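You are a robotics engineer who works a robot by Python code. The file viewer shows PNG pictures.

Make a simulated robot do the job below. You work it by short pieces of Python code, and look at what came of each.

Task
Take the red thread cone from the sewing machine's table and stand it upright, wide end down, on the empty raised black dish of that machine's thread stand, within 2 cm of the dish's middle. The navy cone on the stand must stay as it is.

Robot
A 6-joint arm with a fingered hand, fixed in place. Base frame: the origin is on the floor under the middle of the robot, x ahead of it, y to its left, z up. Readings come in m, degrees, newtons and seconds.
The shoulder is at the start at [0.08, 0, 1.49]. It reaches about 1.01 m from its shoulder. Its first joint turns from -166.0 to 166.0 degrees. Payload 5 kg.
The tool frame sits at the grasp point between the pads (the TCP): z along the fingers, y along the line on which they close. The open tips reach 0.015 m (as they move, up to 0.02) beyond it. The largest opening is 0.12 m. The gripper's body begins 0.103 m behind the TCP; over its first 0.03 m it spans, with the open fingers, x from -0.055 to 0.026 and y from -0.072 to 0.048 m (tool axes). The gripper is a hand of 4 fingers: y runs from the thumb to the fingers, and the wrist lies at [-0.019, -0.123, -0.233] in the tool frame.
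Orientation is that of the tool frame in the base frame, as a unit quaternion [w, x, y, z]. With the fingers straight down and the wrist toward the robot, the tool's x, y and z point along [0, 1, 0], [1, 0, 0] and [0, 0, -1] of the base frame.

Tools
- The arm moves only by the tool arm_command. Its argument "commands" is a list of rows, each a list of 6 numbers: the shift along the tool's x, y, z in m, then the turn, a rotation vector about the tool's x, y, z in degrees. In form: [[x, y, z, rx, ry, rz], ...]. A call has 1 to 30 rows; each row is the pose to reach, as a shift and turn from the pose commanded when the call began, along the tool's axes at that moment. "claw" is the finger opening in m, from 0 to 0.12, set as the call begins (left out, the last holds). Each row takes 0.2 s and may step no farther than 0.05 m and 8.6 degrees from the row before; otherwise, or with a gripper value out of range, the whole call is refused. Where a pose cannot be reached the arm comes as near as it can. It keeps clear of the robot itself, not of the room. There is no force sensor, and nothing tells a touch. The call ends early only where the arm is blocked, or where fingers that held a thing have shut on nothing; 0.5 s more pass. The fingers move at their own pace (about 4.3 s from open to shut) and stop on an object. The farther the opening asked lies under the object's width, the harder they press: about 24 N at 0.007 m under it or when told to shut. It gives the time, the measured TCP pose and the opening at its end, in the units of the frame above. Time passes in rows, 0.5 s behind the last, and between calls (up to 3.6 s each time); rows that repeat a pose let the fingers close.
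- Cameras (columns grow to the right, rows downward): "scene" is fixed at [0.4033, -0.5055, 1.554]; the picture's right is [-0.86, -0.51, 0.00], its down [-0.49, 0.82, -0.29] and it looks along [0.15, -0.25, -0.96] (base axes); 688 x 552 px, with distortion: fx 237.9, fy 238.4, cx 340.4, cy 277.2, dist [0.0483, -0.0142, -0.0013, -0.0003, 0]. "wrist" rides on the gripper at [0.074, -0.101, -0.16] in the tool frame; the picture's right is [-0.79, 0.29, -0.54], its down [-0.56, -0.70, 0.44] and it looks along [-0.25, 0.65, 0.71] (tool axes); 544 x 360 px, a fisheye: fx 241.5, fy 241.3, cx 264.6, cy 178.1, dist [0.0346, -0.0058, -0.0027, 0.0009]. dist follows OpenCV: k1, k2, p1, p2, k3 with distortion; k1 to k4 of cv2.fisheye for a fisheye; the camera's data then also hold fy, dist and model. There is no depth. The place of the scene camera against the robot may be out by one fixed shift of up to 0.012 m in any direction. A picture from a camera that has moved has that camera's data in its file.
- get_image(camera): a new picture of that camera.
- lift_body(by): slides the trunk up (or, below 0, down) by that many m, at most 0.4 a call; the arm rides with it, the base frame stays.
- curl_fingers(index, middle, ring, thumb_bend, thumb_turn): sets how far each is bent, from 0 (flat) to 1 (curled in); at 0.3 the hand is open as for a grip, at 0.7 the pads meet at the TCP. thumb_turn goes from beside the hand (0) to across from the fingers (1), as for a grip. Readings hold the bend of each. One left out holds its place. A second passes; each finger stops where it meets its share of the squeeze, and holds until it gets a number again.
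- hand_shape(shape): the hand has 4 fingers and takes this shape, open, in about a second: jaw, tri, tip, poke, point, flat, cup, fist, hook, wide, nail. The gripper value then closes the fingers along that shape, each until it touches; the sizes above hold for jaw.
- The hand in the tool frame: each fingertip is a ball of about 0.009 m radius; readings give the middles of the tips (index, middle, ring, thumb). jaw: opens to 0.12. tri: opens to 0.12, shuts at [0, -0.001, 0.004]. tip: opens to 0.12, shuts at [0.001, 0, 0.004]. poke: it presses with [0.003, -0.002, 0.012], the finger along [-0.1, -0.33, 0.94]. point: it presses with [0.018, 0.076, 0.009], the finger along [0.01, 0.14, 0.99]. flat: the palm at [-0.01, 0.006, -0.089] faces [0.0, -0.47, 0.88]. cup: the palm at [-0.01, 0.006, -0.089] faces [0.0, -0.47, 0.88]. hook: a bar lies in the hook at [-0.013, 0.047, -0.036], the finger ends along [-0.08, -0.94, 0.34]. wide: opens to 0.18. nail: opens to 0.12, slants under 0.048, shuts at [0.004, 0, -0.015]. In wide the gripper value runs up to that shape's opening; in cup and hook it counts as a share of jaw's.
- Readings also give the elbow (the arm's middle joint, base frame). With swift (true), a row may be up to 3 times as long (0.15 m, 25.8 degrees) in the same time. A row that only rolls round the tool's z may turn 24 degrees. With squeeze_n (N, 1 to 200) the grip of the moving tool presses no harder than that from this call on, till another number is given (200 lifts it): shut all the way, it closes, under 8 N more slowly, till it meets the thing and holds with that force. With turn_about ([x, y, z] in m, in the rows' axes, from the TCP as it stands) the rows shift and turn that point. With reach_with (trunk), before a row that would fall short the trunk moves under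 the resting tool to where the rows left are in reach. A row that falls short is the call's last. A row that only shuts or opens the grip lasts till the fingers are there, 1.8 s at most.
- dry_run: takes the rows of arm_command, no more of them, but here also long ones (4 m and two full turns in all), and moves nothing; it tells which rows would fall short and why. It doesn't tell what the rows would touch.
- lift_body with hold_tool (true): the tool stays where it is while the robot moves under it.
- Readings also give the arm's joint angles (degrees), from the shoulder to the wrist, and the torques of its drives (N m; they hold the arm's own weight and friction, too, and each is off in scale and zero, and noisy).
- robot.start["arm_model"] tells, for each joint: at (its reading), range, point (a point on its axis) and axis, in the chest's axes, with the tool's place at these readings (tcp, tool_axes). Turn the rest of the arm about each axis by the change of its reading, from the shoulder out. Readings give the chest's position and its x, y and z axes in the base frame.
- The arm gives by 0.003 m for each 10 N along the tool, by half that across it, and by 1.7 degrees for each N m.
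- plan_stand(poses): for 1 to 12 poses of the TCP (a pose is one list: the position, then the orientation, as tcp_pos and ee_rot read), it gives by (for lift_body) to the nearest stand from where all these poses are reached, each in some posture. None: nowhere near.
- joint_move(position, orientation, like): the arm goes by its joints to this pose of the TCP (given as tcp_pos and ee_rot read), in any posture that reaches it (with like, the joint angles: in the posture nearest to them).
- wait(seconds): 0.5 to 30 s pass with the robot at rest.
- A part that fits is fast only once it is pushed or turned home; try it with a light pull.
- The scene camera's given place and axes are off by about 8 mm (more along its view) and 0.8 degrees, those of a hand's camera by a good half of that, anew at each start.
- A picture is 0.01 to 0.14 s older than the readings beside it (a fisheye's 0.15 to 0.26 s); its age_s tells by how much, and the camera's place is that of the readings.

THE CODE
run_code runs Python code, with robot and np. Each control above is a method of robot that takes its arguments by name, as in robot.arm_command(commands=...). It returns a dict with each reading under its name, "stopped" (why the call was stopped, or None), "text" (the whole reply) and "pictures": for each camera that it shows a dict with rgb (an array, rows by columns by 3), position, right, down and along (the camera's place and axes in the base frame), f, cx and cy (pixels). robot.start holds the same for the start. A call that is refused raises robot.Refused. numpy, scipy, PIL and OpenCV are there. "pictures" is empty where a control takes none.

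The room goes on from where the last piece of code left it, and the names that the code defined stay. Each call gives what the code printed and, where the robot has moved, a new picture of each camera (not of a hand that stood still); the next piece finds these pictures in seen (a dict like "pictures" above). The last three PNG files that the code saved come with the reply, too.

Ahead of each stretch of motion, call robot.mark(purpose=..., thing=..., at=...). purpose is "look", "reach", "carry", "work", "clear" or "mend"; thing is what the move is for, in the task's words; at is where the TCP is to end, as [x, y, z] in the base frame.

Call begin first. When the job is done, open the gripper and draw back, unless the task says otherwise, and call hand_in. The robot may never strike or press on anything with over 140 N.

Request:
begin()

```text
The code runs in /workdir/runs/start0.
time_s: 0.0
tcp_pos: [0.2703, -0.6618, 1.1249]
ee_rot: [0.0, 0.707, 0.707, 0.0]
width: 0.1197
shape: jaw
bend: [0.3, 0.3, 0.3, 0.3, 0.97]
fingertips: [[0.0087, 0.0678, 0.0042], [-0.0139, 0.0689, 0.0037], [-0.0359, 0.069, -0.0002], [0.0, -0.0695, 0.0027]]
joint angles: [84.3, 53.7, 0.0, 55.8, 37.8, -102.2, -73.6]
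joint torques: [0.99, 21.74, 1.02, 9.97, 1.13, 0.57, 0.27]
elbow: [0.1133, -0.3515, 1.2794]
trunk travel left (down, up): [-0.769, 0.071]
chest position: [0.0, -0.0004, 1.49]
chest axes: [[1.0, -0.0002, 0.0], [0.0002, 1.0, 0.0003], [0.0, -0.0003, 1.0]]
at 0 s; pictures: scene, wrist
```

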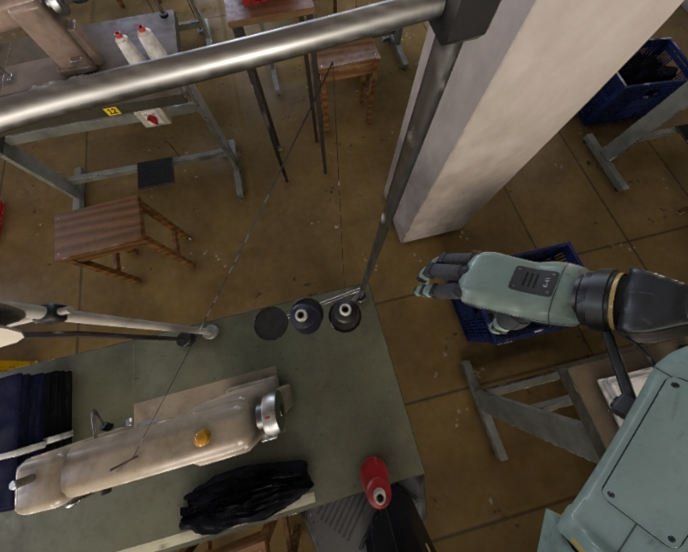

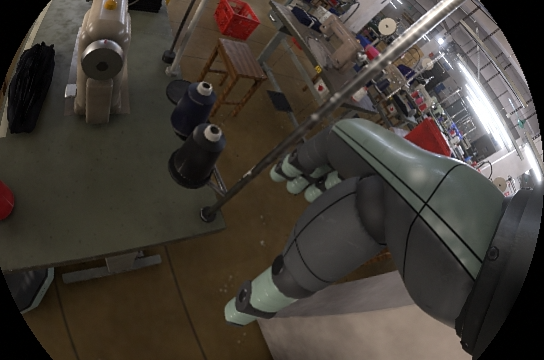

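```python
import cv2, json
from PIL import Image
S=robot.start
for k,v in S.items():
    if k not in('pictures',): print(k, v)
for c,p in S['pictures'].items():
    print(c,{k:v for k,v in p.items() if k!='rgb'})
sc=S['pictures']['scene']['rgb']; wr=S['pictures']['wrist']['rgb']
def crop(im,x0,y0,x1,y1,s,name,g=1.0):
    a=im[y0:y1,x0:x1].astype(np.float32)/255
    a=(a**(1/g)*255).clip(0,255).astype(np.uint8)
    a=cv2.resize(a,None,fx=s,fy=s,interpolation=cv2.INTER_CUBIC)
    Image.fromarray(a).save(name)
crop(sc,230,260,400,370,7,'a.png',1.6)
crop(sc,330,430,440,530,9,'b.png',1.4)
crop(wr,0,0,300,300,4,'c.png',1.6)
```

```text
stopped None
text time_s: 0.0
tcp_pos: [0.2703, -0.6618, 1.1249]
ee_rot: [0.0, 0.707, 0.707, 0.0]
width: 0.1197
shape: jaw
bend: [0.3, 0.3, 0.3, 0.3, 0.97]
fingertips: [[0.0087, 0.0678, 0.0042], [-0.0139, 0.0689, 0.0037], [-0.0359, 0.069, -0.0002], [0.0, -0.0695, 0.0027]]
joint angles: [84.3, 53.7, 0.0, 55.8, 37.8, -102.2, -73.6]
joint torques: [0.99, 21.74, 1.02, 9.97, 1.13, 0.57, 0.27]
elbow: [0.1133, -0.3515, 1.2794]
trunk travel left (down, up): [-0.769, 0.071]
chest position: [0.0, -0.0004, 1.49]
chest axes: [[1.0, -0.0002, 0.0], [0.0002, 1.0, 0.0003], [0.0, -0.0003, 1.0]]
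time_s 0.0
tcp_pos [0.2703, -0.6618, 1.1249]
ee_rot [0.0, 0.707, 0.707, 0.0]
width 0.1197
shape jaw
bend [0.3, 0.3, 0.3, 0.3, 0.97]
fingertips [[0.0087, 0.0678, 0.0042], [-0.0139, 0.0689, 0.0037], [-0.0359, 0.069, -0.0002], [0.0, -0.0695, 0.0027]]
joint angles [84.3, 53.7, 0.0, 55.8, 37.8, -102.2, -73.6]
joint torques [0.99, 21.74, 1.02, 9.97, 1.13, 0.57, 0.27]
elbow [0.1133, -0.3515, 1.2794]
trunk travel left (down, up) [-0.769, 0.071]
chest position [0.0, -0.0004, 1.49]
chest axes [[1.0, -0.0002, 0.0], [0.0002, 1.0, 0.0003], [0.0, -0.0003, 1.0]]
arm_model {'at': [84.31, 53.7, 0.0, 55.84, 37.76, -102.17, -73.59], 'range': [[-164.0, 164.0], [-66.0, 124.0], [0.0, 0.0], [2.0, 147.0], [-164.0, 164.0], [-115.0, 115.0], [-172.0, 172.0]], 'point': [[0.0799, 0.0004, 0.1051], [0.0799, 0.0004, 0.0001], [0.0897, -0.0976, -0.0722], [0.1148, -0.349, -0.2097], [0.1262, -0.4638, -0.2097], [0.1478, -0.6806, -0.1323], [0.1899, -0.6806, -0.1883]], 'axis': [[0.0, -0.0003, -1.0], [-0.9951, -0.0991, 0.0], [0.0, 0.0, 0.0], [-0.9951, -0.0991, 0.0], [0.0934, -0.9377, 0.3348], [-0.7664, -0.2824, -0.577], [0.6016, -0.0005, -0.7988]], 'slides': [False, False, False, False, False, False, False], 'tcp': [0.2707, -0.6612, -0.3654], 'tool_axes': [[0.0004, 1.0, -0.0003], [1.0, -0.0004, -0.0003], [-0.0003, -0.0003, -1.0]]}
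scene {'position': array([ 0.4033, -0.5055,  1.554 ]), 'right': array([-0.8582, -0.5133,  0.    ]), 'down': array([-0.4917,  0.822 , -0.2873]), 'along': array([ 0.1475, -0.2465, -0.9578]), 'f': 237.9, 'cx': 340.4, 'cy': 277.2, 'fy': 238.4, 'dist': array([ 0.0483, -0.0142, -0.0013, -0.0003,  0.    ]), 'model': 'radial', 'age_s': 0.122}
wrist {'position': array([ 0.1704, -0.5892,  1.2848]), 'right': array([ 0.287 , -0.7895,  0.5425]), 'down': array([-0.7006, -0.5592, -0.4433]), 'along': array([ 0.6533, -0.2529, -0.7136]), 'f': 241.5, 'cx': 264.6, 'cy': 178.1, 'fy': 241.3, 'dist': array([ 0.0346, -0.0058, -0.0027,  0.0009]), 'model': 'fisheye', 'age_s': 0.188}
at 0 s; pictures: a.png, b.png, c.png
```

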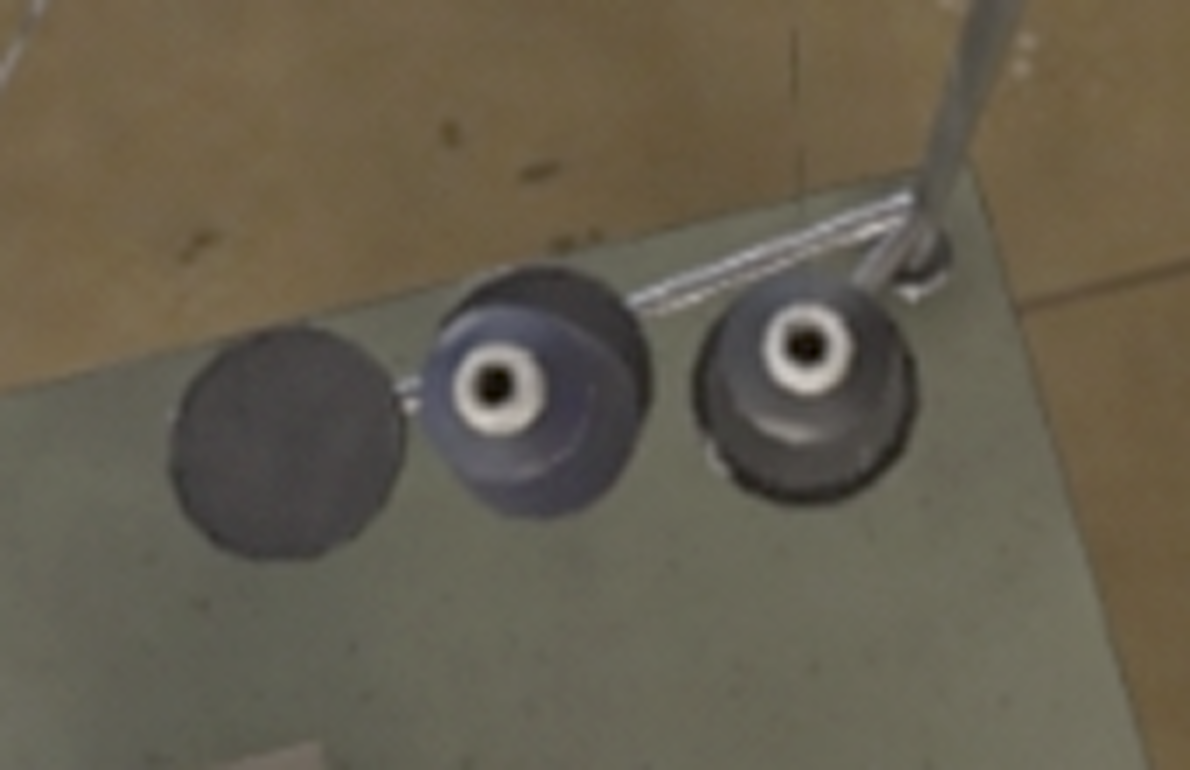

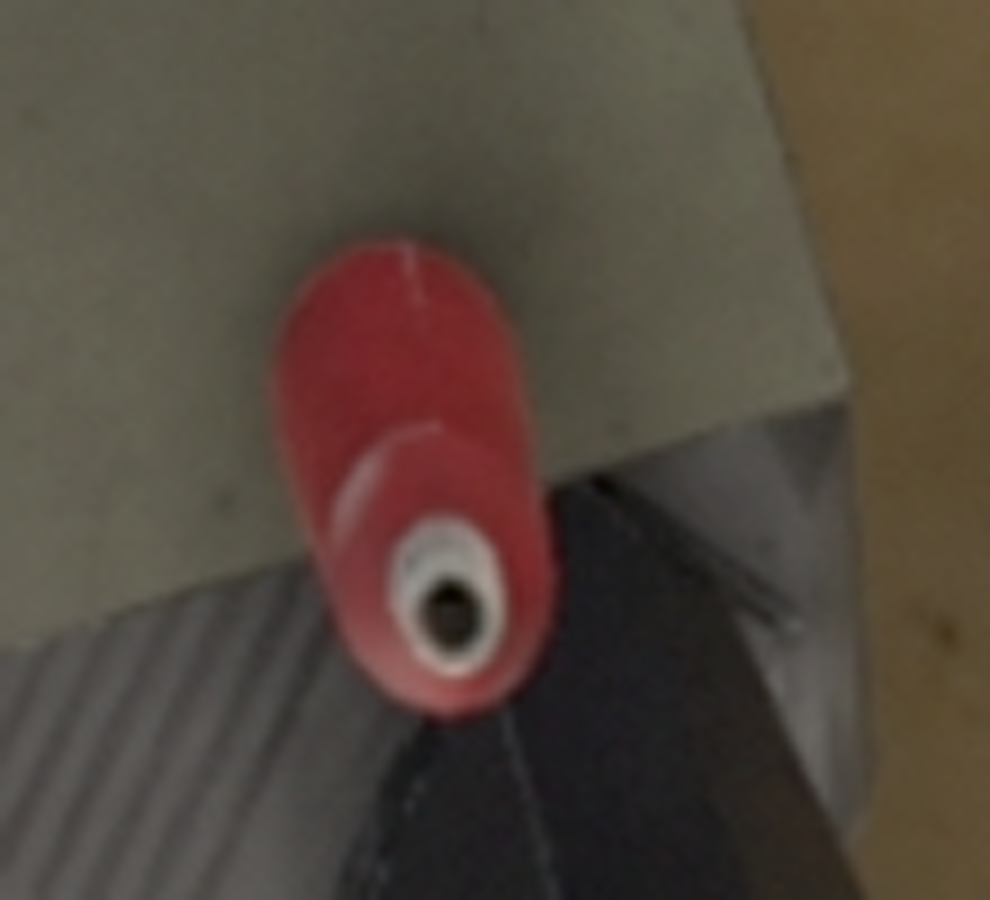

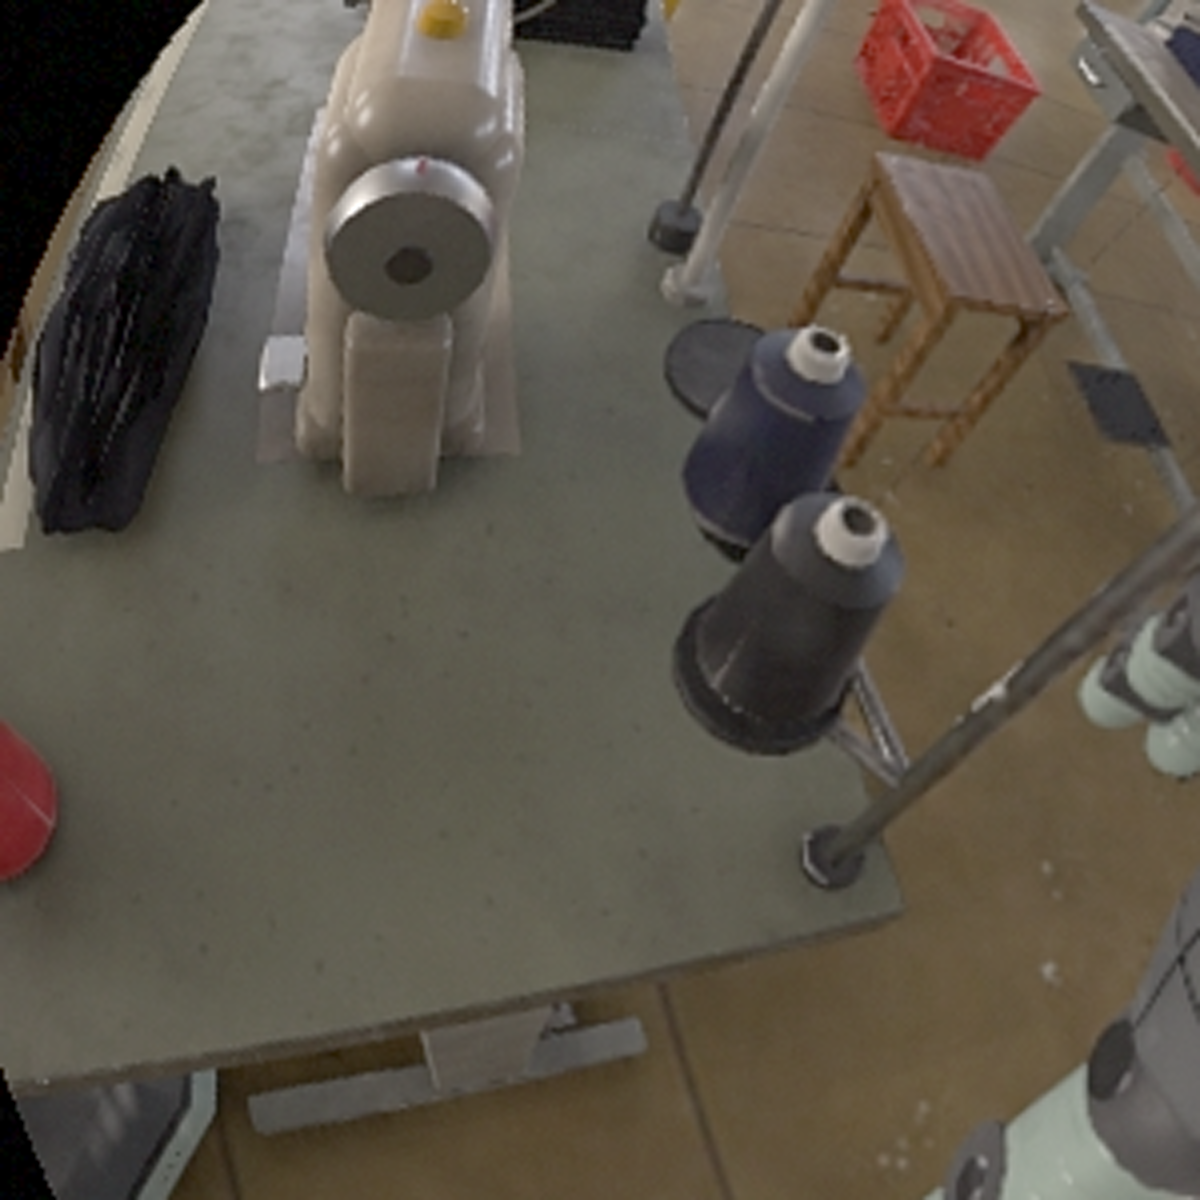

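```python
from scipy.spatial.transform import Rotation as Rot, Slerp
from scipy.optimize import least_squares
def K(p): return np.array([[p['f'],0,p['cx']],[0,p['fy'],p['cy']],[0,0,1.]])
def RC(p): return np.stack([p['right'],p['down'],p['along']],1)
def ray(p,uv):
    a=np.array(uv,float).reshape(-1,1,2)
    if p['model']=='fisheye': n=cv2.fisheye.undistortPoints(a,K(p),np.array(p['dist'],float))
    else: n=cv2.undistortPointsIter(a,K(p),np.array(p['dist'],float),None,None,(3,100,1e-9))
    n=n.reshape(-1,2); d=np.c_[n,np.ones(len(n))]@RC(p).T
    d/=np.linalg.norm(d,axis=1)[:,None]
    return d[0] if len(d)==1 else d
def proj(p,X):
    X=np.array(X,float).reshape(-1,3); c=(X-p['position'])@RC(p)
    if p['model']=='fisheye':
        r=np.hypot(c[:,0],c[:,1]); th=np.arctan2(r,c[:,2]); k=p['dist']
        td=th*(1+k[0]*th**2+k[1]*th**4+k[2]*th**6+k[3]*th**8)
        u=np.c_[p['f']*td*c[:,0]/r+p['cx'],p['fy']*td*c[:,1]/r+p['cy']]
    else:
        u=cv2.projectPoints(c,np.zeros(3),np.zeros(3),K(p),np.array(p['dist'],float))[0].reshape(-1,2)
    return u[0] if len(u)==1 else u
def tri(obs):
    A=np.zeros((3,3));b=np.zeros(3);L=[]
    for p,uv in obs:
        d=ray(p,uv);M=np.eye(3)-np.outer(d,d);A+=M;b+=M@p['position'];L.append((M,p['position']))
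    X=np.linalg.solve(A,b)
    return X.round(4),[round(float(np.linalg.norm(M@(X-o))),4) for M,o in L]
def atz(p,uv,z):
    d=ray(p,uv); return p['position']+d*(z-p['position'][2])/d[2]
s0=S['pictures']['scene'];w0=S['pictures']['wrist']
def cp(x,y,x0,y0,s): return ((x+.5)/s-.5+x0,(y+.5)/s-.5+y0)
A=lambda x,y:cp(x,y,230,260,7);B=lambda x,y:cp(x,y,330,430,9);C=lambda x,y:cp(x,y,0,0,4)
for n,a,c in [('navy top',A(494,386),C(825,343)),('black top',A(806,346),C(858,519)),('pole foot',A(915,260),C(833,857)),('table corner',A(968,165),C(902,908)),('dish',A(288,443),C(722,371)),('yellow',(202,438),C(440,15))]:
    print(n,tri([(s0,a),(w0,c)]))
crop(sc,0,0,688,552,2,'a.png',1.5)
crop(wr,0,0,544,360,3,'b.png',1.5)
```

```text
navy top (array([ 0.518 , -0.5193,  1.0157]), [0.0028, 0.0028])
black top (array([ 0.4383, -0.5808,  1.0177]), [0.0034, 0.0034])
pole foot (array([ 0.4303, -0.6737,  0.7912]), [0.0044, 0.0044])
table corner (array([ 0.4319, -0.7282,  0.7801]), [0.0058, 0.0058])
dish (array([ 0.5988, -0.4597,  0.8935]), [0.0073, 0.0073])
yellow (array([ 0.5438, -0.239 ,  1.0328]), [0.0008, 0.0008])
at 0 s; pictures: a.png, b.png
```

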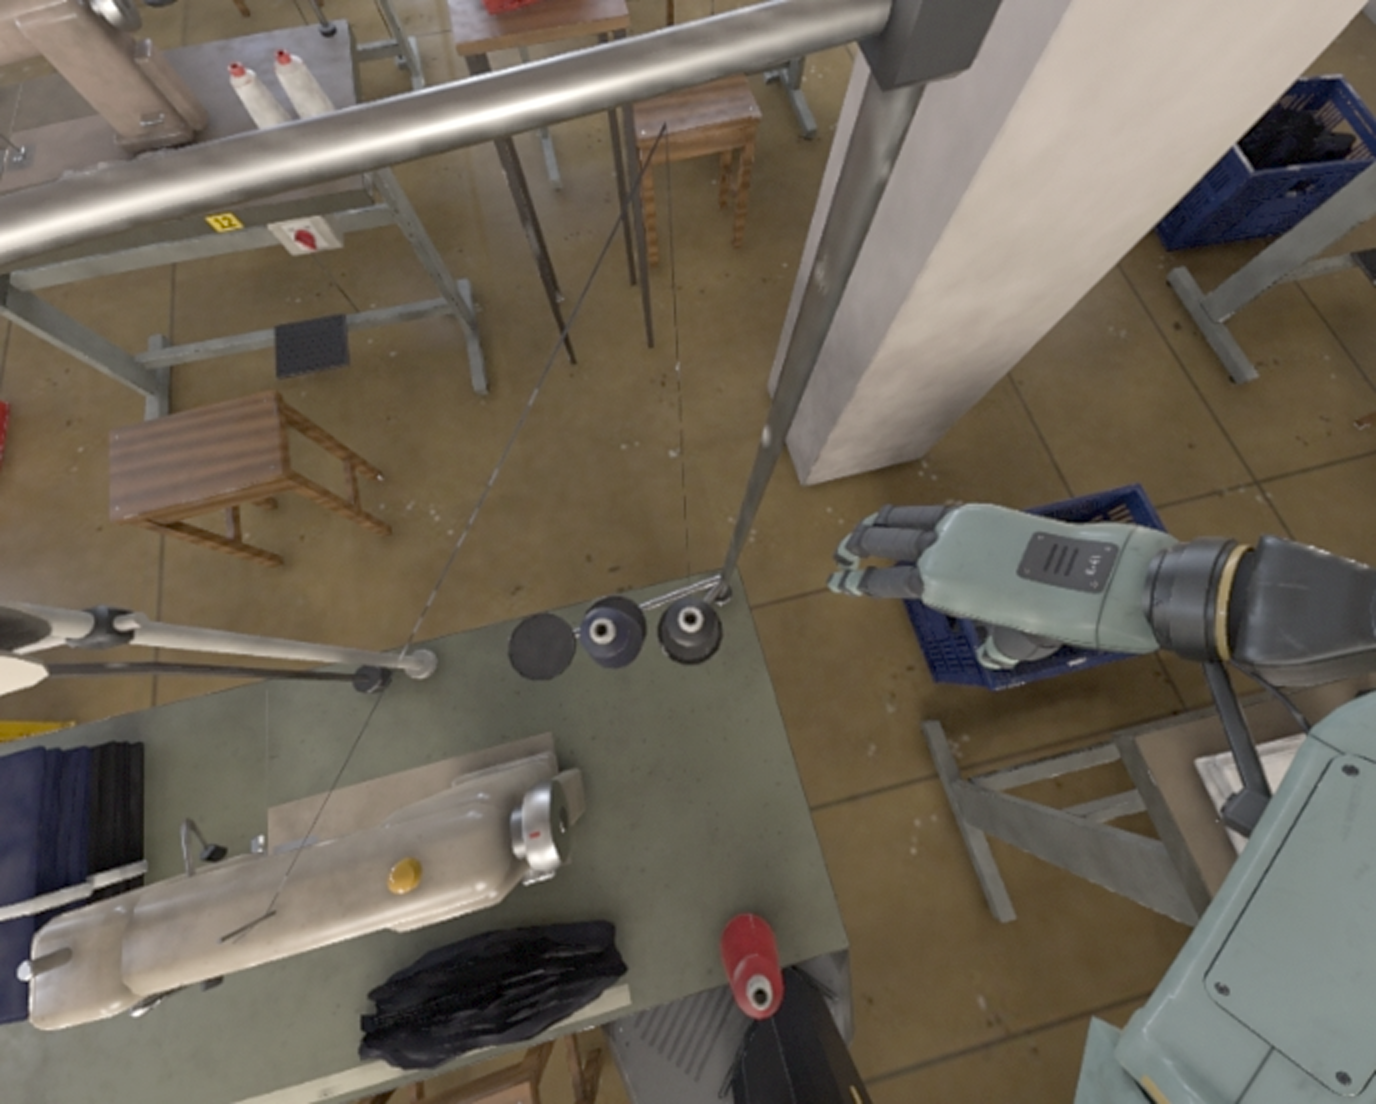

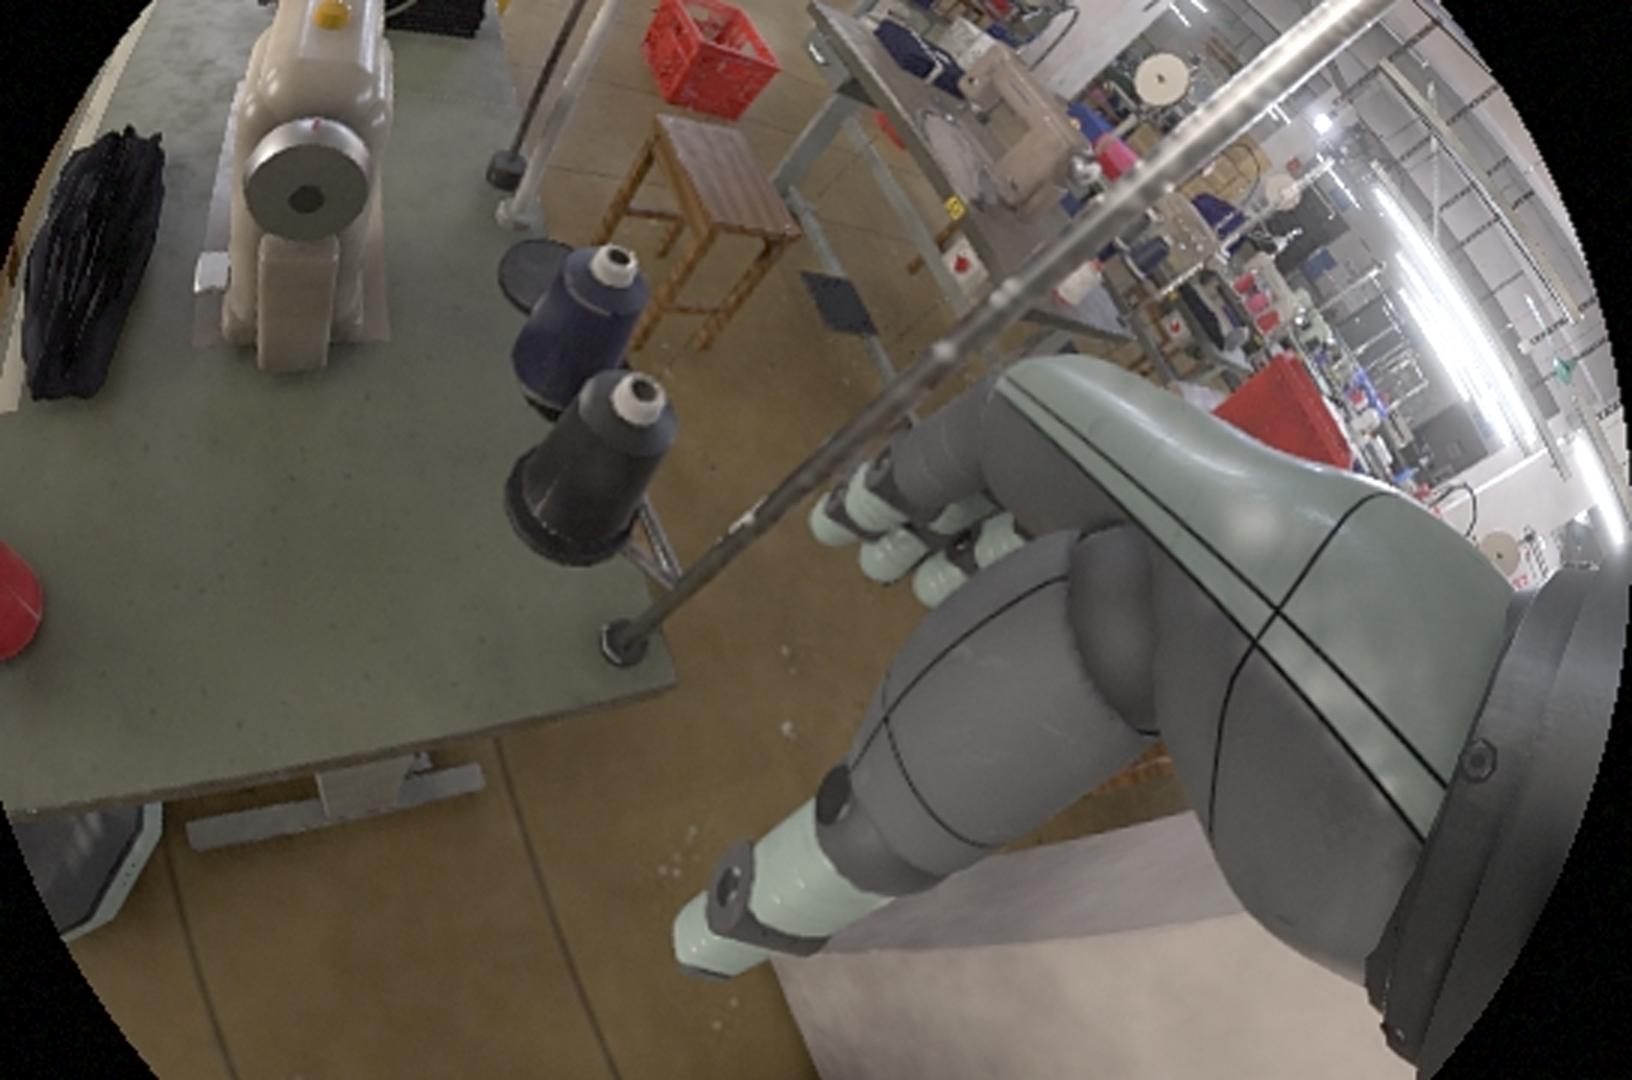

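```python
for z in (0.77,0.78,0.79):
    b=atz(s0,B(398,365),z); print('red base',b.round(4), 'edge',np.linalg.norm(atz(s0,B(272,380),z)-atz(s0,B(524,355),z)))
    d=ray(s0,B(450,617)); t=np.dot(b[:2]-s0['position'][:2],d[:2])/np.dot(d[:2],d[:2]); print(' top',(s0['position']+t*d).round(4))
    print(' wrist edge',atz(w0,C(58,800),z).round(4),atz(w0,C(20,875),z).round(4))
    print(' corner near',atz(s0,B(848,385),z).round(3))
print('dish dia',np.linalg.norm(atz(s0,A(169,445),.89)-atz(s0,A(407,440),.89)))
print('wheel red mark',tri([(s0,(266.3,417)),(w0,C(423,166))]))
print('plate corner',tri([(s0,(276.5,366.5)),(w0,C(520,455))]))
print('lamp foot',tri([(s0,(210,331.5)),(w0,C(688,287))]))
print('lamp foot2',tri([(s0,(185,339.5)),(w0,C(675,225))]))
# pole top
d=ray(s0,(455,25)); P=np.array([.4303,-.6737]); t=np.dot(P-s0['position'][:2],d[:2])/np.dot(d[:2],d[:2]); print('pole top',s0['position']+t*d)
d=ray(s0,(332,62)); P=np.array([.4383,-.5808]); t=np.dot(P-s0['position'][:2],d[:2])/np.dot(d[:2],d[:2]); print('thread top',s0['position']+t*d)
for z in (1.3,1.35,1.4,1.45): print(z,atz(s0,(332,62),z).round(3),atz(s0,(0,115),z).round(3),atz(s0,(440,5),z).round(3))
print('thread end',atz(s0,(136,455),1.05))
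def Rq(q): return Rot.from_quat([q[1],q[2],q[3],q[0]])
R0=Rq(S['ee_rot']); tips=R0.apply(S['fingertips'])+S['tcp_pos']
print(proj(s0,tips),proj(w0,tips))
def mark(im,pts,x0,y0,x1,y1,s,name,g=1.5,r=3):
    a=im[y0:y1,x0:x1].astype(np.float32)/255
    a=(a**(1/g)*255).clip(0,255).astype(np.uint8)
    a=cv2.resize(a,None,fx=s,fy=s,interpolation=cv2.INTER_CUBIC)
    for u,v in np.array(pts).reshape(-1,2):
        if np.isfinite(u) and abs(u)<1e4 and abs(v)<1e4: cv2.circle(a,(int(round((u-x0+.5)*s-.5)),int(round((v-y0+.5)*s-.5))),r,(0,255,0),-1)
    Image.fromarray(a).save(name)
mark(sc,proj(s0,tips),400,230,560,350,7,'a.png')
mark(wr,proj(w0,tips),200,130,380,340,5,'b.png')
```

```text
red base [ 0.1654 -0.2847  0.77  ] edge 0.07656423517230182
 top [ 0.1682 -0.2817  0.8945]
 wrist edge [ 0.2013 -0.297   0.77  ] [ 0.1583 -0.3064  0.77  ]
 corner near [ 0.048 -0.351  0.77 ]
red base [ 0.1684 -0.2875  0.78  ] edge 0.07558765054000205
 top [ 0.1712 -0.2846  0.9029]
 wrist edge [ 0.2007 -0.3027  0.78  ] [ 0.1586 -0.3119  0.78  ]
 corner near [ 0.052 -0.353  0.78 ]
red base [ 0.1715 -0.2903  0.79  ] edge 0.07461106590770224
 top [ 0.1742 -0.2874  0.9113]
 wrist edge [ 0.2001 -0.3084  0.79  ] [ 0.1588 -0.3174  0.79  ]
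 corner near [ 0.057 -0.355  0.79 ]
dish dia 0.09236069031825193
wheel red mark (array([ 0.464 , -0.3207,  1.0147]), [0.0001, 0.0001])
plate corner (array([ 0.5429, -0.3631,  0.7832]), [0.0008, 0.0008])
lamp foot (array([ 0.7824, -0.3388,  0.7773]), [0.003, 0.003])
lamp foot2 (array([ 0.8265, -0.2859,  0.7881]), [0.0018, 0.0018])
pole top [ 0.43489726 -0.6728319   1.46947804]
thread top [ 0.44766103 -0.57480845  1.50234379]
1.3 [ 0.621 -0.846  1.3  ] [ 0.948 -0.53   1.3  ] [ 0.538 -1.039  1.3  ]
1.35 [ 0.578 -0.779  1.35 ] [ 0.84  -0.526  1.35 ] [ 0.511 -0.934  1.35 ]
1.4 [ 0.536 -0.712  1.4  ] [ 0.733 -0.521  1.4  ] [ 0.485 -0.829  1.4  ]
1.45 [ 0.493 -0.645  1.45 ] [ 0.626 -0.516  1.45 ] [ 0.458 -0.724  1.45 ]
thread end [ 0.62139552 -0.17161807  1.05      ]
[[411.61323952 296.25334154]
 [416.50337029 285.7164247 ]
 [422.24304129 275.40304079]
 [485.86027778 331.68310081]] [[274.09444782 169.15203769]
 [291.64984046 180.64335218]
 [309.6538224  190.55059875]
 [233.1268791  307.7301052 ]]
at 0 s; pictures: a.png, b.png
```

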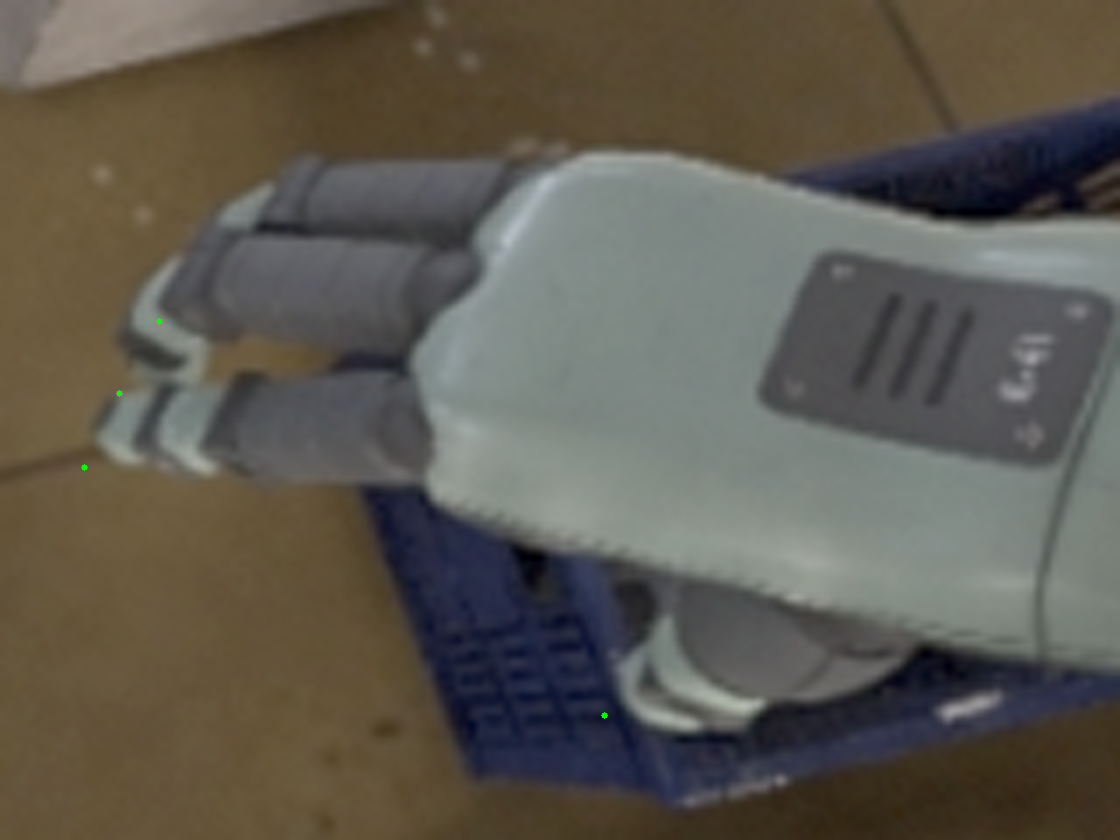

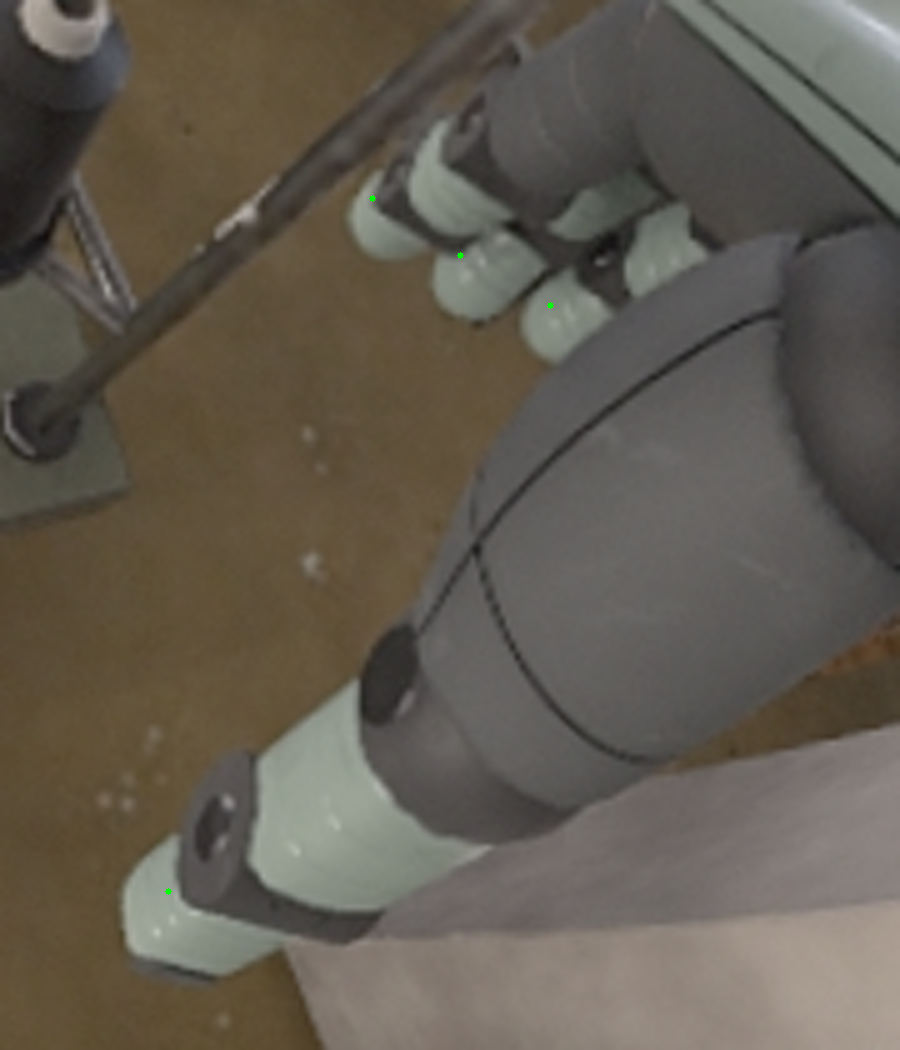

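```python
AM=S['arm_model']; q0=np.array(AM['at']); PT=np.array(AM['point']); AX=np.array(AM['axis']); CH=np.array(S['chest position'])
def fk(q):
    R=np.eye(3);t=np.zeros(3);pts=[]
    for i in range(7):
        pts.append(R@PT[i]+t+CH)
        if i==2: continue
        Ri=Rot.from_rotvec(AX[i]/np.linalg.norm(AX[i])*np.radians(q[i]-q0[i])).as_matrix()
        t=t+R@(PT[i]-Ri@PT[i]);R=R@Ri
    return R@np.array(AM['tcp'])+t+CH,R@np.array(AM['tool_axes']).T,np.array(pts)
idx=[0,1,3,4,5,6]
def ik(p,R,qs=q0):
    def f(x):
        q=np.zeros(7);q[idx]=x;a,b,_=fk(q)
        return np.r_[a-p,0.3*Rot.from_matrix(b@R.as_matrix().T).as_rotvec()]
    r=least_squares(f,np.array(qs)[idx]);q=np.zeros(7);q[idx]=r.x;return q,np.linalg.norm(r.fun)
Rd=Rot.from_matrix(np.array([[0,1,0],[1,0,0],[0,0,-1.]]).T)
def Ry(yaw,lean=0): return Rot.from_euler('z',yaw,degrees=True)*Rd*Rot.from_euler('y',lean,degrees=True)
def segd(P,a,b):
    P=np.atleast_2d(P);t=np.clip((P-a)@(b-a)/np.dot(b-a,b-a),0,1);return np.linalg.norm(P-a-t[:,None]*(b-a),axis=1).min()
T1=np.array([.487,-.625,1.457]);T2=np.array([.625,-.16,1.05])
for nm,p in(('pick',[.172,-.275,.855]),('pre',[.172,-.275,.97]),('place',[.603,-.45,.968]),('over',[.603,-.45,1.0])):
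    for yaw in (0,-15,-30,-45,-60):
        R=Ry(yaw);q=q0
        for s in np.linspace(0,1,8)[1:]:
            q,e=ik(np.array(S['tcp_pos'])*(1-s)+np.array(p)*s,Ry(yaw*s),q)
        _,_,pts=fk(q)
        cam=R.apply([.074,-.101,-.16])+p
        arm=np.vstack([np.linspace(pts[i],pts[i+1],10) for i in(3,4,5)]+[np.linspace(pts[6],R.apply([-.01,.02,-.1])+p,10)])
        print(nm,yaw,q.round(0),round(e,4),'elbow',pts[3].round(2),'wrist',pts[5].round(2),'thread: cam %.3f arm %.3f'%(segd(cam,T1,T2),segd(arm,T1,T2)))
crop(sc,60,330,330,520,5,'a.png',1.3)
```

```text
pick 0 [ 96. -12.   0. 109.  37. -99. -90.] 0.0 elbow [0.08 0.05 1.08] wrist [ 0.05 -0.29  1.09] thread: cam 0.542 arm 0.443
pick -15 [ 97. -16.   0. 113.  37. -90. -80.] 0.0 elbow [0.09 0.08 1.09] wrist [ 0.05 -0.26  1.09] thread: cam 0.522 arm 0.447
pick -30 [ 96. -21.   0. 116.  34. -80. -67.] 0.0 elbow [0.09 0.11 1.1 ] wrist [ 0.06 -0.23  1.09] thread: cam 0.497 arm 0.451
pick -45 [ 92. -25.   0. 119.  28. -69. -52.] 0.0 elbow [0.09 0.14 1.11] wrist [ 0.07 -0.2   1.09] thread: cam 0.468 arm 0.456
pick -60 [ 86. -29.   0. 121.  18. -59. -30.] 0.0 elbow [0.07 0.16 1.11] wrist [ 0.09 -0.18  1.09] thread: cam 0.436 arm 0.461
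pre 0 [  96.   -9.    0.  126.   41. -115.  -77.] 0.0 elbow [0.08 0.02 1.08] wrist [ 0.05 -0.29  1.2 ] thread: cam 0.524 arm 0.405
pre -15 [  97.  -13.    0.  130.   38. -106.  -67.] 0.0 elbow [0.09 0.06 1.09] wrist [ 0.05 -0.26  1.2 ] thread: cam 0.507 arm 0.408
pre -30 [ 96. -18.   0. 134.  34. -97. -56.] 0.0 elbow [0.09 0.09 1.09] wrist [ 0.06 -0.23  1.2 ] thread: cam 0.484 arm 0.412
pre -45 [ 92. -23.   0. 137.  26. -87. -42.] 0.0 elbow [0.09 0.12 1.1 ] wrist [ 0.07 -0.2   1.2 ] thread: cam 0.455 arm 0.417
pre -60 [ 86. -27.   0. 139.  15. -79. -24.] 0.0 elbow [0.07 0.15 1.11] wrist [ 0.09 -0.18  1.2 ] thread: cam 0.424 arm 0.422
place 0 [ 50.  37.   0.  62.  28. -75. -51.] 0.0 elbow [ 0.26 -0.21  1.19] wrist [ 0.48 -0.47  1.2 ] thread: cam 0.111 arm 0.114
place -15 [ 48.  33.   0.  70.  20. -71. -34.] 0.0 elbow [ 0.25 -0.19  1.17] wrist [ 0.48 -0.44  1.2 ] thread: cam 0.088 arm 0.102
place -30 [ 45.  30.   0.  74.  10. -68. -16.] 0.0 elbow [ 0.25 -0.17  1.16] wrist [ 0.49 -0.41  1.2 ] thread: cam 0.065 arm 0.087
place -45 [ 42.  28.   0.  77.  -2. -68.   3.] 0.0 elbow [ 0.25 -0.15  1.15] wrist [ 0.5  -0.38  1.2 ] thread: cam 0.051 arm 0.069
place -60 [ 38.  29.   0.  76. -14. -70.  22.] 0.0 elbow [ 0.26 -0.14  1.15] wrist [ 0.52 -0.35  1.2 ] thread: cam 0.059 arm 0.047
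over 0 [ 50.  37.   0.  66.  28. -79. -49.] 0.0 elbow [ 0.26 -0.21  1.19] wrist [ 0.48 -0.47  1.23] thread: cam 0.091 arm 0.092
over -15 [ 48.  33.   0.  74.  20. -75. -32.] 0.0 elbow [ 0.25 -0.19  1.17] wrist [ 0.48 -0.44  1.23] thread: cam 0.067 arm 0.084
over -30 [ 45.  31.   0.  78.   9. -73. -15.] 0.0 elbow [ 0.25 -0.17  1.16] wrist [ 0.49 -0.41  1.23] thread: cam 0.042 arm 0.071
over -45 [ 42.  29.   0.  81.  -2. -73.   3.] 0.0 elbow [ 0.25 -0.16  1.15] wrist [ 0.5  -0.38  1.23] thread: cam 0.027 arm 0.055
over -60 [ 38.  30.   0.  80. -13. -75.  21.] 0.0 elbow [ 0.26 -0.15  1.16] wrist [ 0.52 -0.35  1.23] thread: cam 0.044 arm 0.036
at 0 s; pictures: a.png
```

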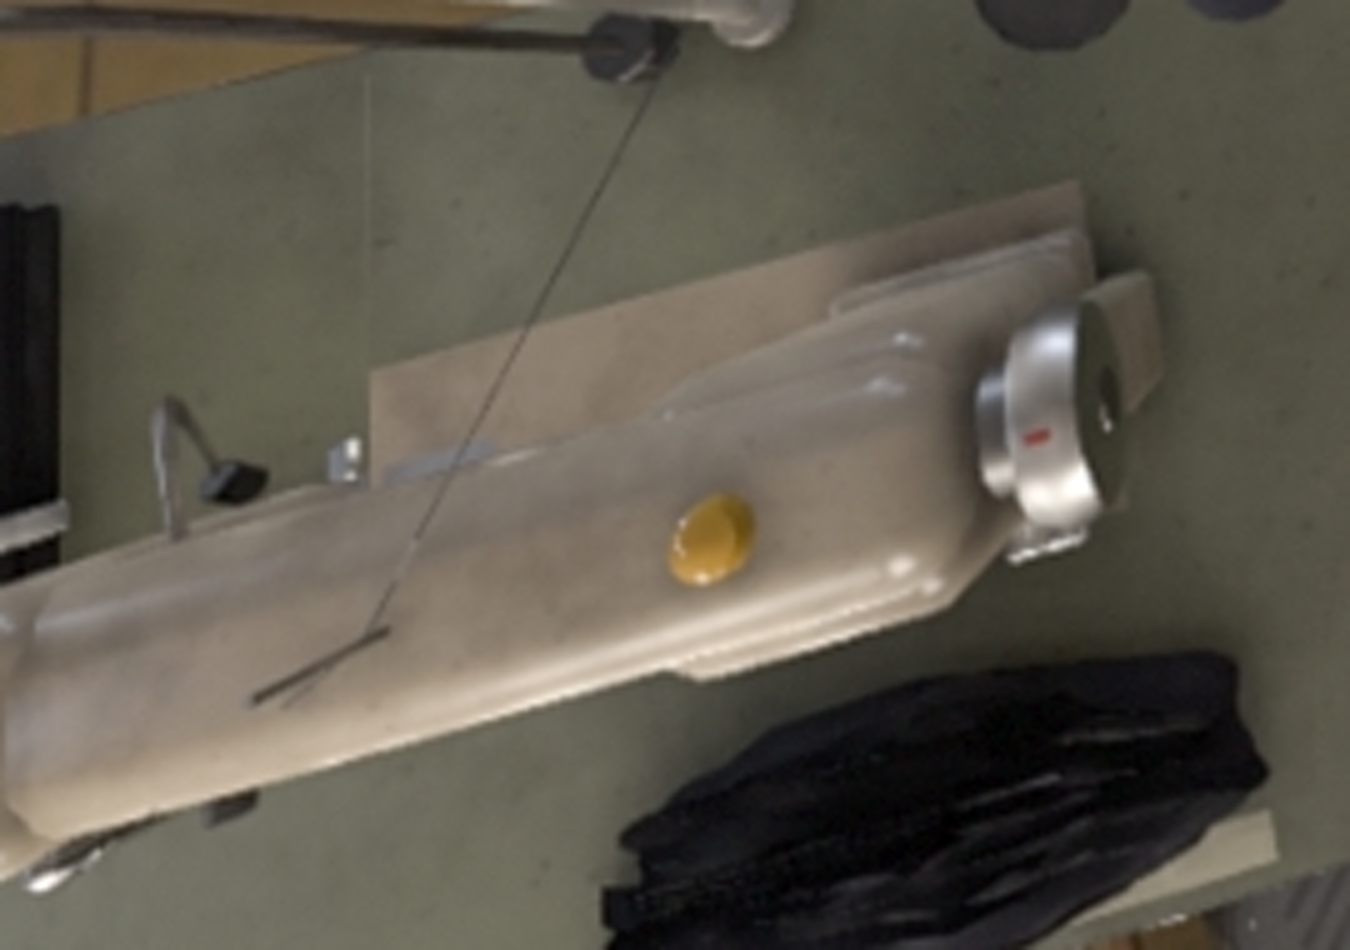

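```python
cur={'p':np.array(S['tcp_pos']),'R':Rq(S['ee_rot'])}
def rows_of(poses):
    return [list(map(float,np.r_[cur['R'].inv().apply(p-cur['p']),(cur['R'].inv()*R).as_rotvec(degrees=True)])) for p,R in poses]
def bez(P,t):
    P=[np.array(a,float) for a in P]
    while len(P)>1: P=[(1-t)*a+t*b for a,b in zip(P,P[1:])]
    return P[0]
def path(ctrl,R1,n,p0=None,R0=None):
    p0=cur['p'] if p0 is None else p0; R0=cur['R'] if R0 is None else R0
    T=np.linspace(0,1,400);Q=np.array([bez([p0]+list(ctrl),t) for t in T]);L=np.r_[0,np.cumsum(np.linalg.norm(np.diff(Q,axis=0),axis=1))]
    sl=Slerp([0,1],Rot.concatenate([R0,R1]));out=[]
    for i in range(1,n+1):
        t=i/n;s=0.3*t+0.7*(3*t*t-2*t**3);s=min(s,1.0)
        out.append((np.array([np.interp(s*L[-1],L,Q[:,k]) for k in range(3)]),sl(s)))
    return out
def go(poses,**kw):
    r=robot.arm_command(commands=rows_of(poses),**kw)
    cur['p'],cur['R']=poses[-1]
    print(r['text']);return r
RG=Ry(-20)
pre=np.array([.173,-.277,.96])
P1=path([[.19,-.34,1.02],pre],RG,14)
print(robot.dry_run(commands=rows_of(P1+[(pre-[0,0,.05],RG),(pre-[0,0,.105],RG)]))['text'])
q=q0
for p,R in P1:
    q,e=ik(p,R,q);print(p.round(3),q.round(0),fk(q)[2][3].round(2))
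```

```text
every row is in reach
fingertips at the last pose, as now bent (base frame): [[0.24, -0.292, 0.851], [0.233, -0.313, 0.85], [0.226, -0.334, 0.855], [0.109, -0.253, 0.853]]
[ 0.267 -0.649  1.121] [  85.   51.    0.   61.   38. -104.  -72.] [ 0.11 -0.34  1.26]
[ 0.262 -0.629  1.114] [  85.   47.    0.   68.   38. -106.  -69.] [ 0.11 -0.32  1.24]
[ 0.256 -0.603  1.105] [  85.   42.    0.   76.   39. -108.  -67.] [ 0.11 -0.3   1.21]
[ 0.248 -0.572  1.095] [  86.   36.    0.   85.   39. -110.  -64.] [ 0.1  -0.27  1.19]
[ 0.239 -0.538  1.083] [  86.   31.    0.   93.   39. -111.  -61.] [ 0.1  -0.24  1.16]
[ 0.23  -0.501  1.069] [  87.   25.    0.  101.   40. -112.  -59.] [ 0.09 -0.2   1.14]
[ 0.221 -0.464  1.055] [  88.   19.    0.  108.   39. -112.  -58.] [ 0.09 -0.17  1.12]
[ 0.211 -0.426  1.04 ] [  89.   12.    0.  114.   39. -112.  -57.] [ 0.08 -0.12  1.1 ]
[ 0.202 -0.39   1.025] [  90.    6.    0.  120.   39. -111.  -57.] [ 0.08 -0.08  1.09]
[ 0.194 -0.357  1.01 ] [  92.    0.    0.  124.   38. -109.  -58.] [ 0.08 -0.04  1.08]
[ 0.186 -0.328  0.995] [  93.   -5.    0.  127.   38. -107.  -60.] [ 0.08 -0.    1.08]
[ 0.18  -0.304  0.981] [  95.  -10.    0.  129.   37. -105.  -62.] [0.08 0.03 1.08]
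[ 0.176 -0.287  0.969] [  96.  -13.    0.  130.   37. -103.  -63.] [0.09 0.06 1.08]
[ 0.173 -0.277  0.96 ] [  97.  -15.    0.  130.   37. -102.  -65.] [0.09 0.07 1.09]
at 0 s; pictures: scene, wrist
```

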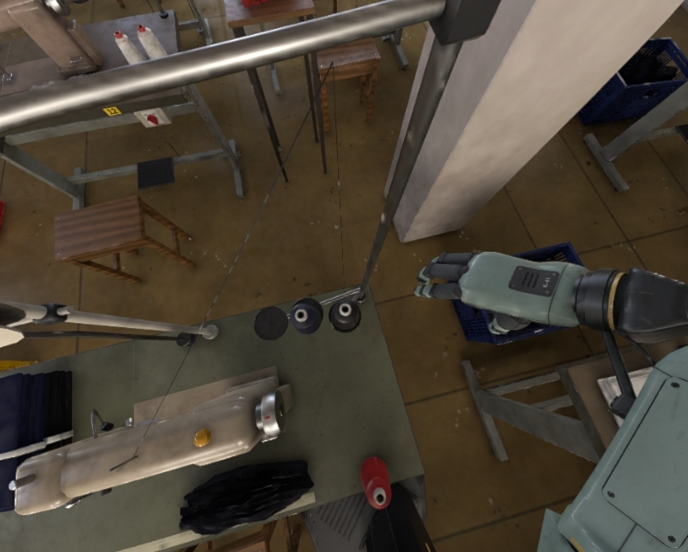

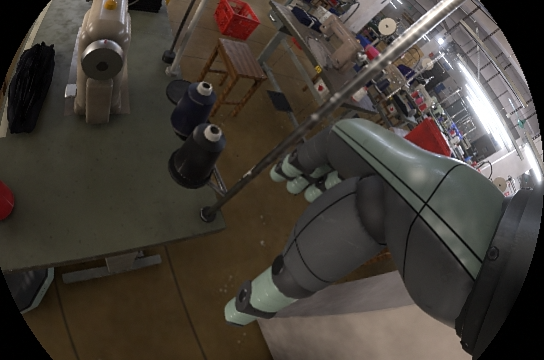

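```python
robot.mark(purpose="reach",thing="red thread cone",at=[.173,-.277,.855])
r1=go(P1,claw=0.11)
```

```text
time_s: 3.3
tcp_pos: [0.1746, -0.2768, 0.9603]
ee_rot: [0.003, 0.82, 0.572, -0.001]
width: 0.1105
shape: jaw
bend: [0.33, 0.33, 0.33, 0.33, 0.98]
fingertips: [[0.0076, 0.0635, 0.005], [-0.0141, 0.0639, 0.0054], [-0.0356, 0.065, 0.0003], [0.0002, -0.0648, 0.0035]]
joint angles: [96.6, -15.7, 0.0, 130.1, 36.8, -101.4, -64.8]
joint torques: [0.6, 3.9, -1.24, 9.52, 0.93, 0.71, 0.19]
elbow: [0.0886, 0.0743, 1.0884]
joints allow a turn about the tool's z of: [70.0, -20.0]
trunk travel left (down, up): [-0.769, 0.071]
chest position: [-0.0007, 0.001, 1.4907]
chest axes: [[1.0, 0.0, 0.0], [0.0, 1.0, -0.0003], [0.0, 0.0003, 1.0]]
at 3 s; pictures: scene, wrist
```

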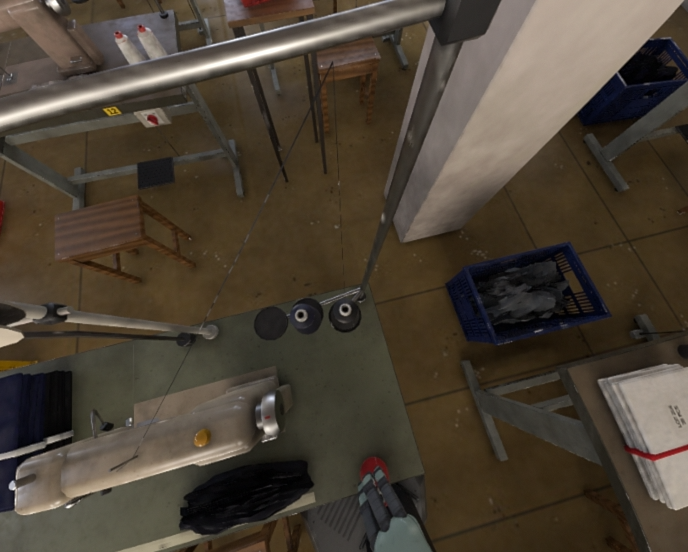

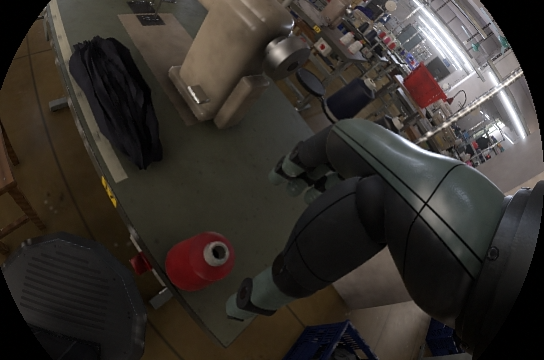

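```python
w1=seen['wrist'];s1=seen['scene']
print({k:v for k,v in w1.items() if k!='rgb'})
crop(w1['rgb'],140,210,280,360,7,'a.png',1.5)
crop(w1['rgb'],150,0,400,150,6,'b.png',1.8)
R1=Rq(r1['ee_rot']);tips1=R1.apply(r1['fingertips'])+r1['tcp_pos']
mark(s1['rgb'],proj(s1,tips1),330,440,440,552,9,'c.png')
```

```text
{'position': array([ 0.1044, -0.1718,  1.1202]), 'right': array([-0.0033, -0.8371,  0.5469]), 'down': array([-0.8493, -0.2863, -0.4435]), 'along': array([ 0.5279, -0.466 , -0.71  ]), 'f': 241.5, 'cx': 264.6, 'cy': 178.1, 'fy': 241.3, 'dist': array([ 0.0346, -0.0058, -0.0027,  0.0009]), 'model': 'fisheye', 'age_s': 0.183}
at 3 s; pictures: a.png, b.png, c.png
```

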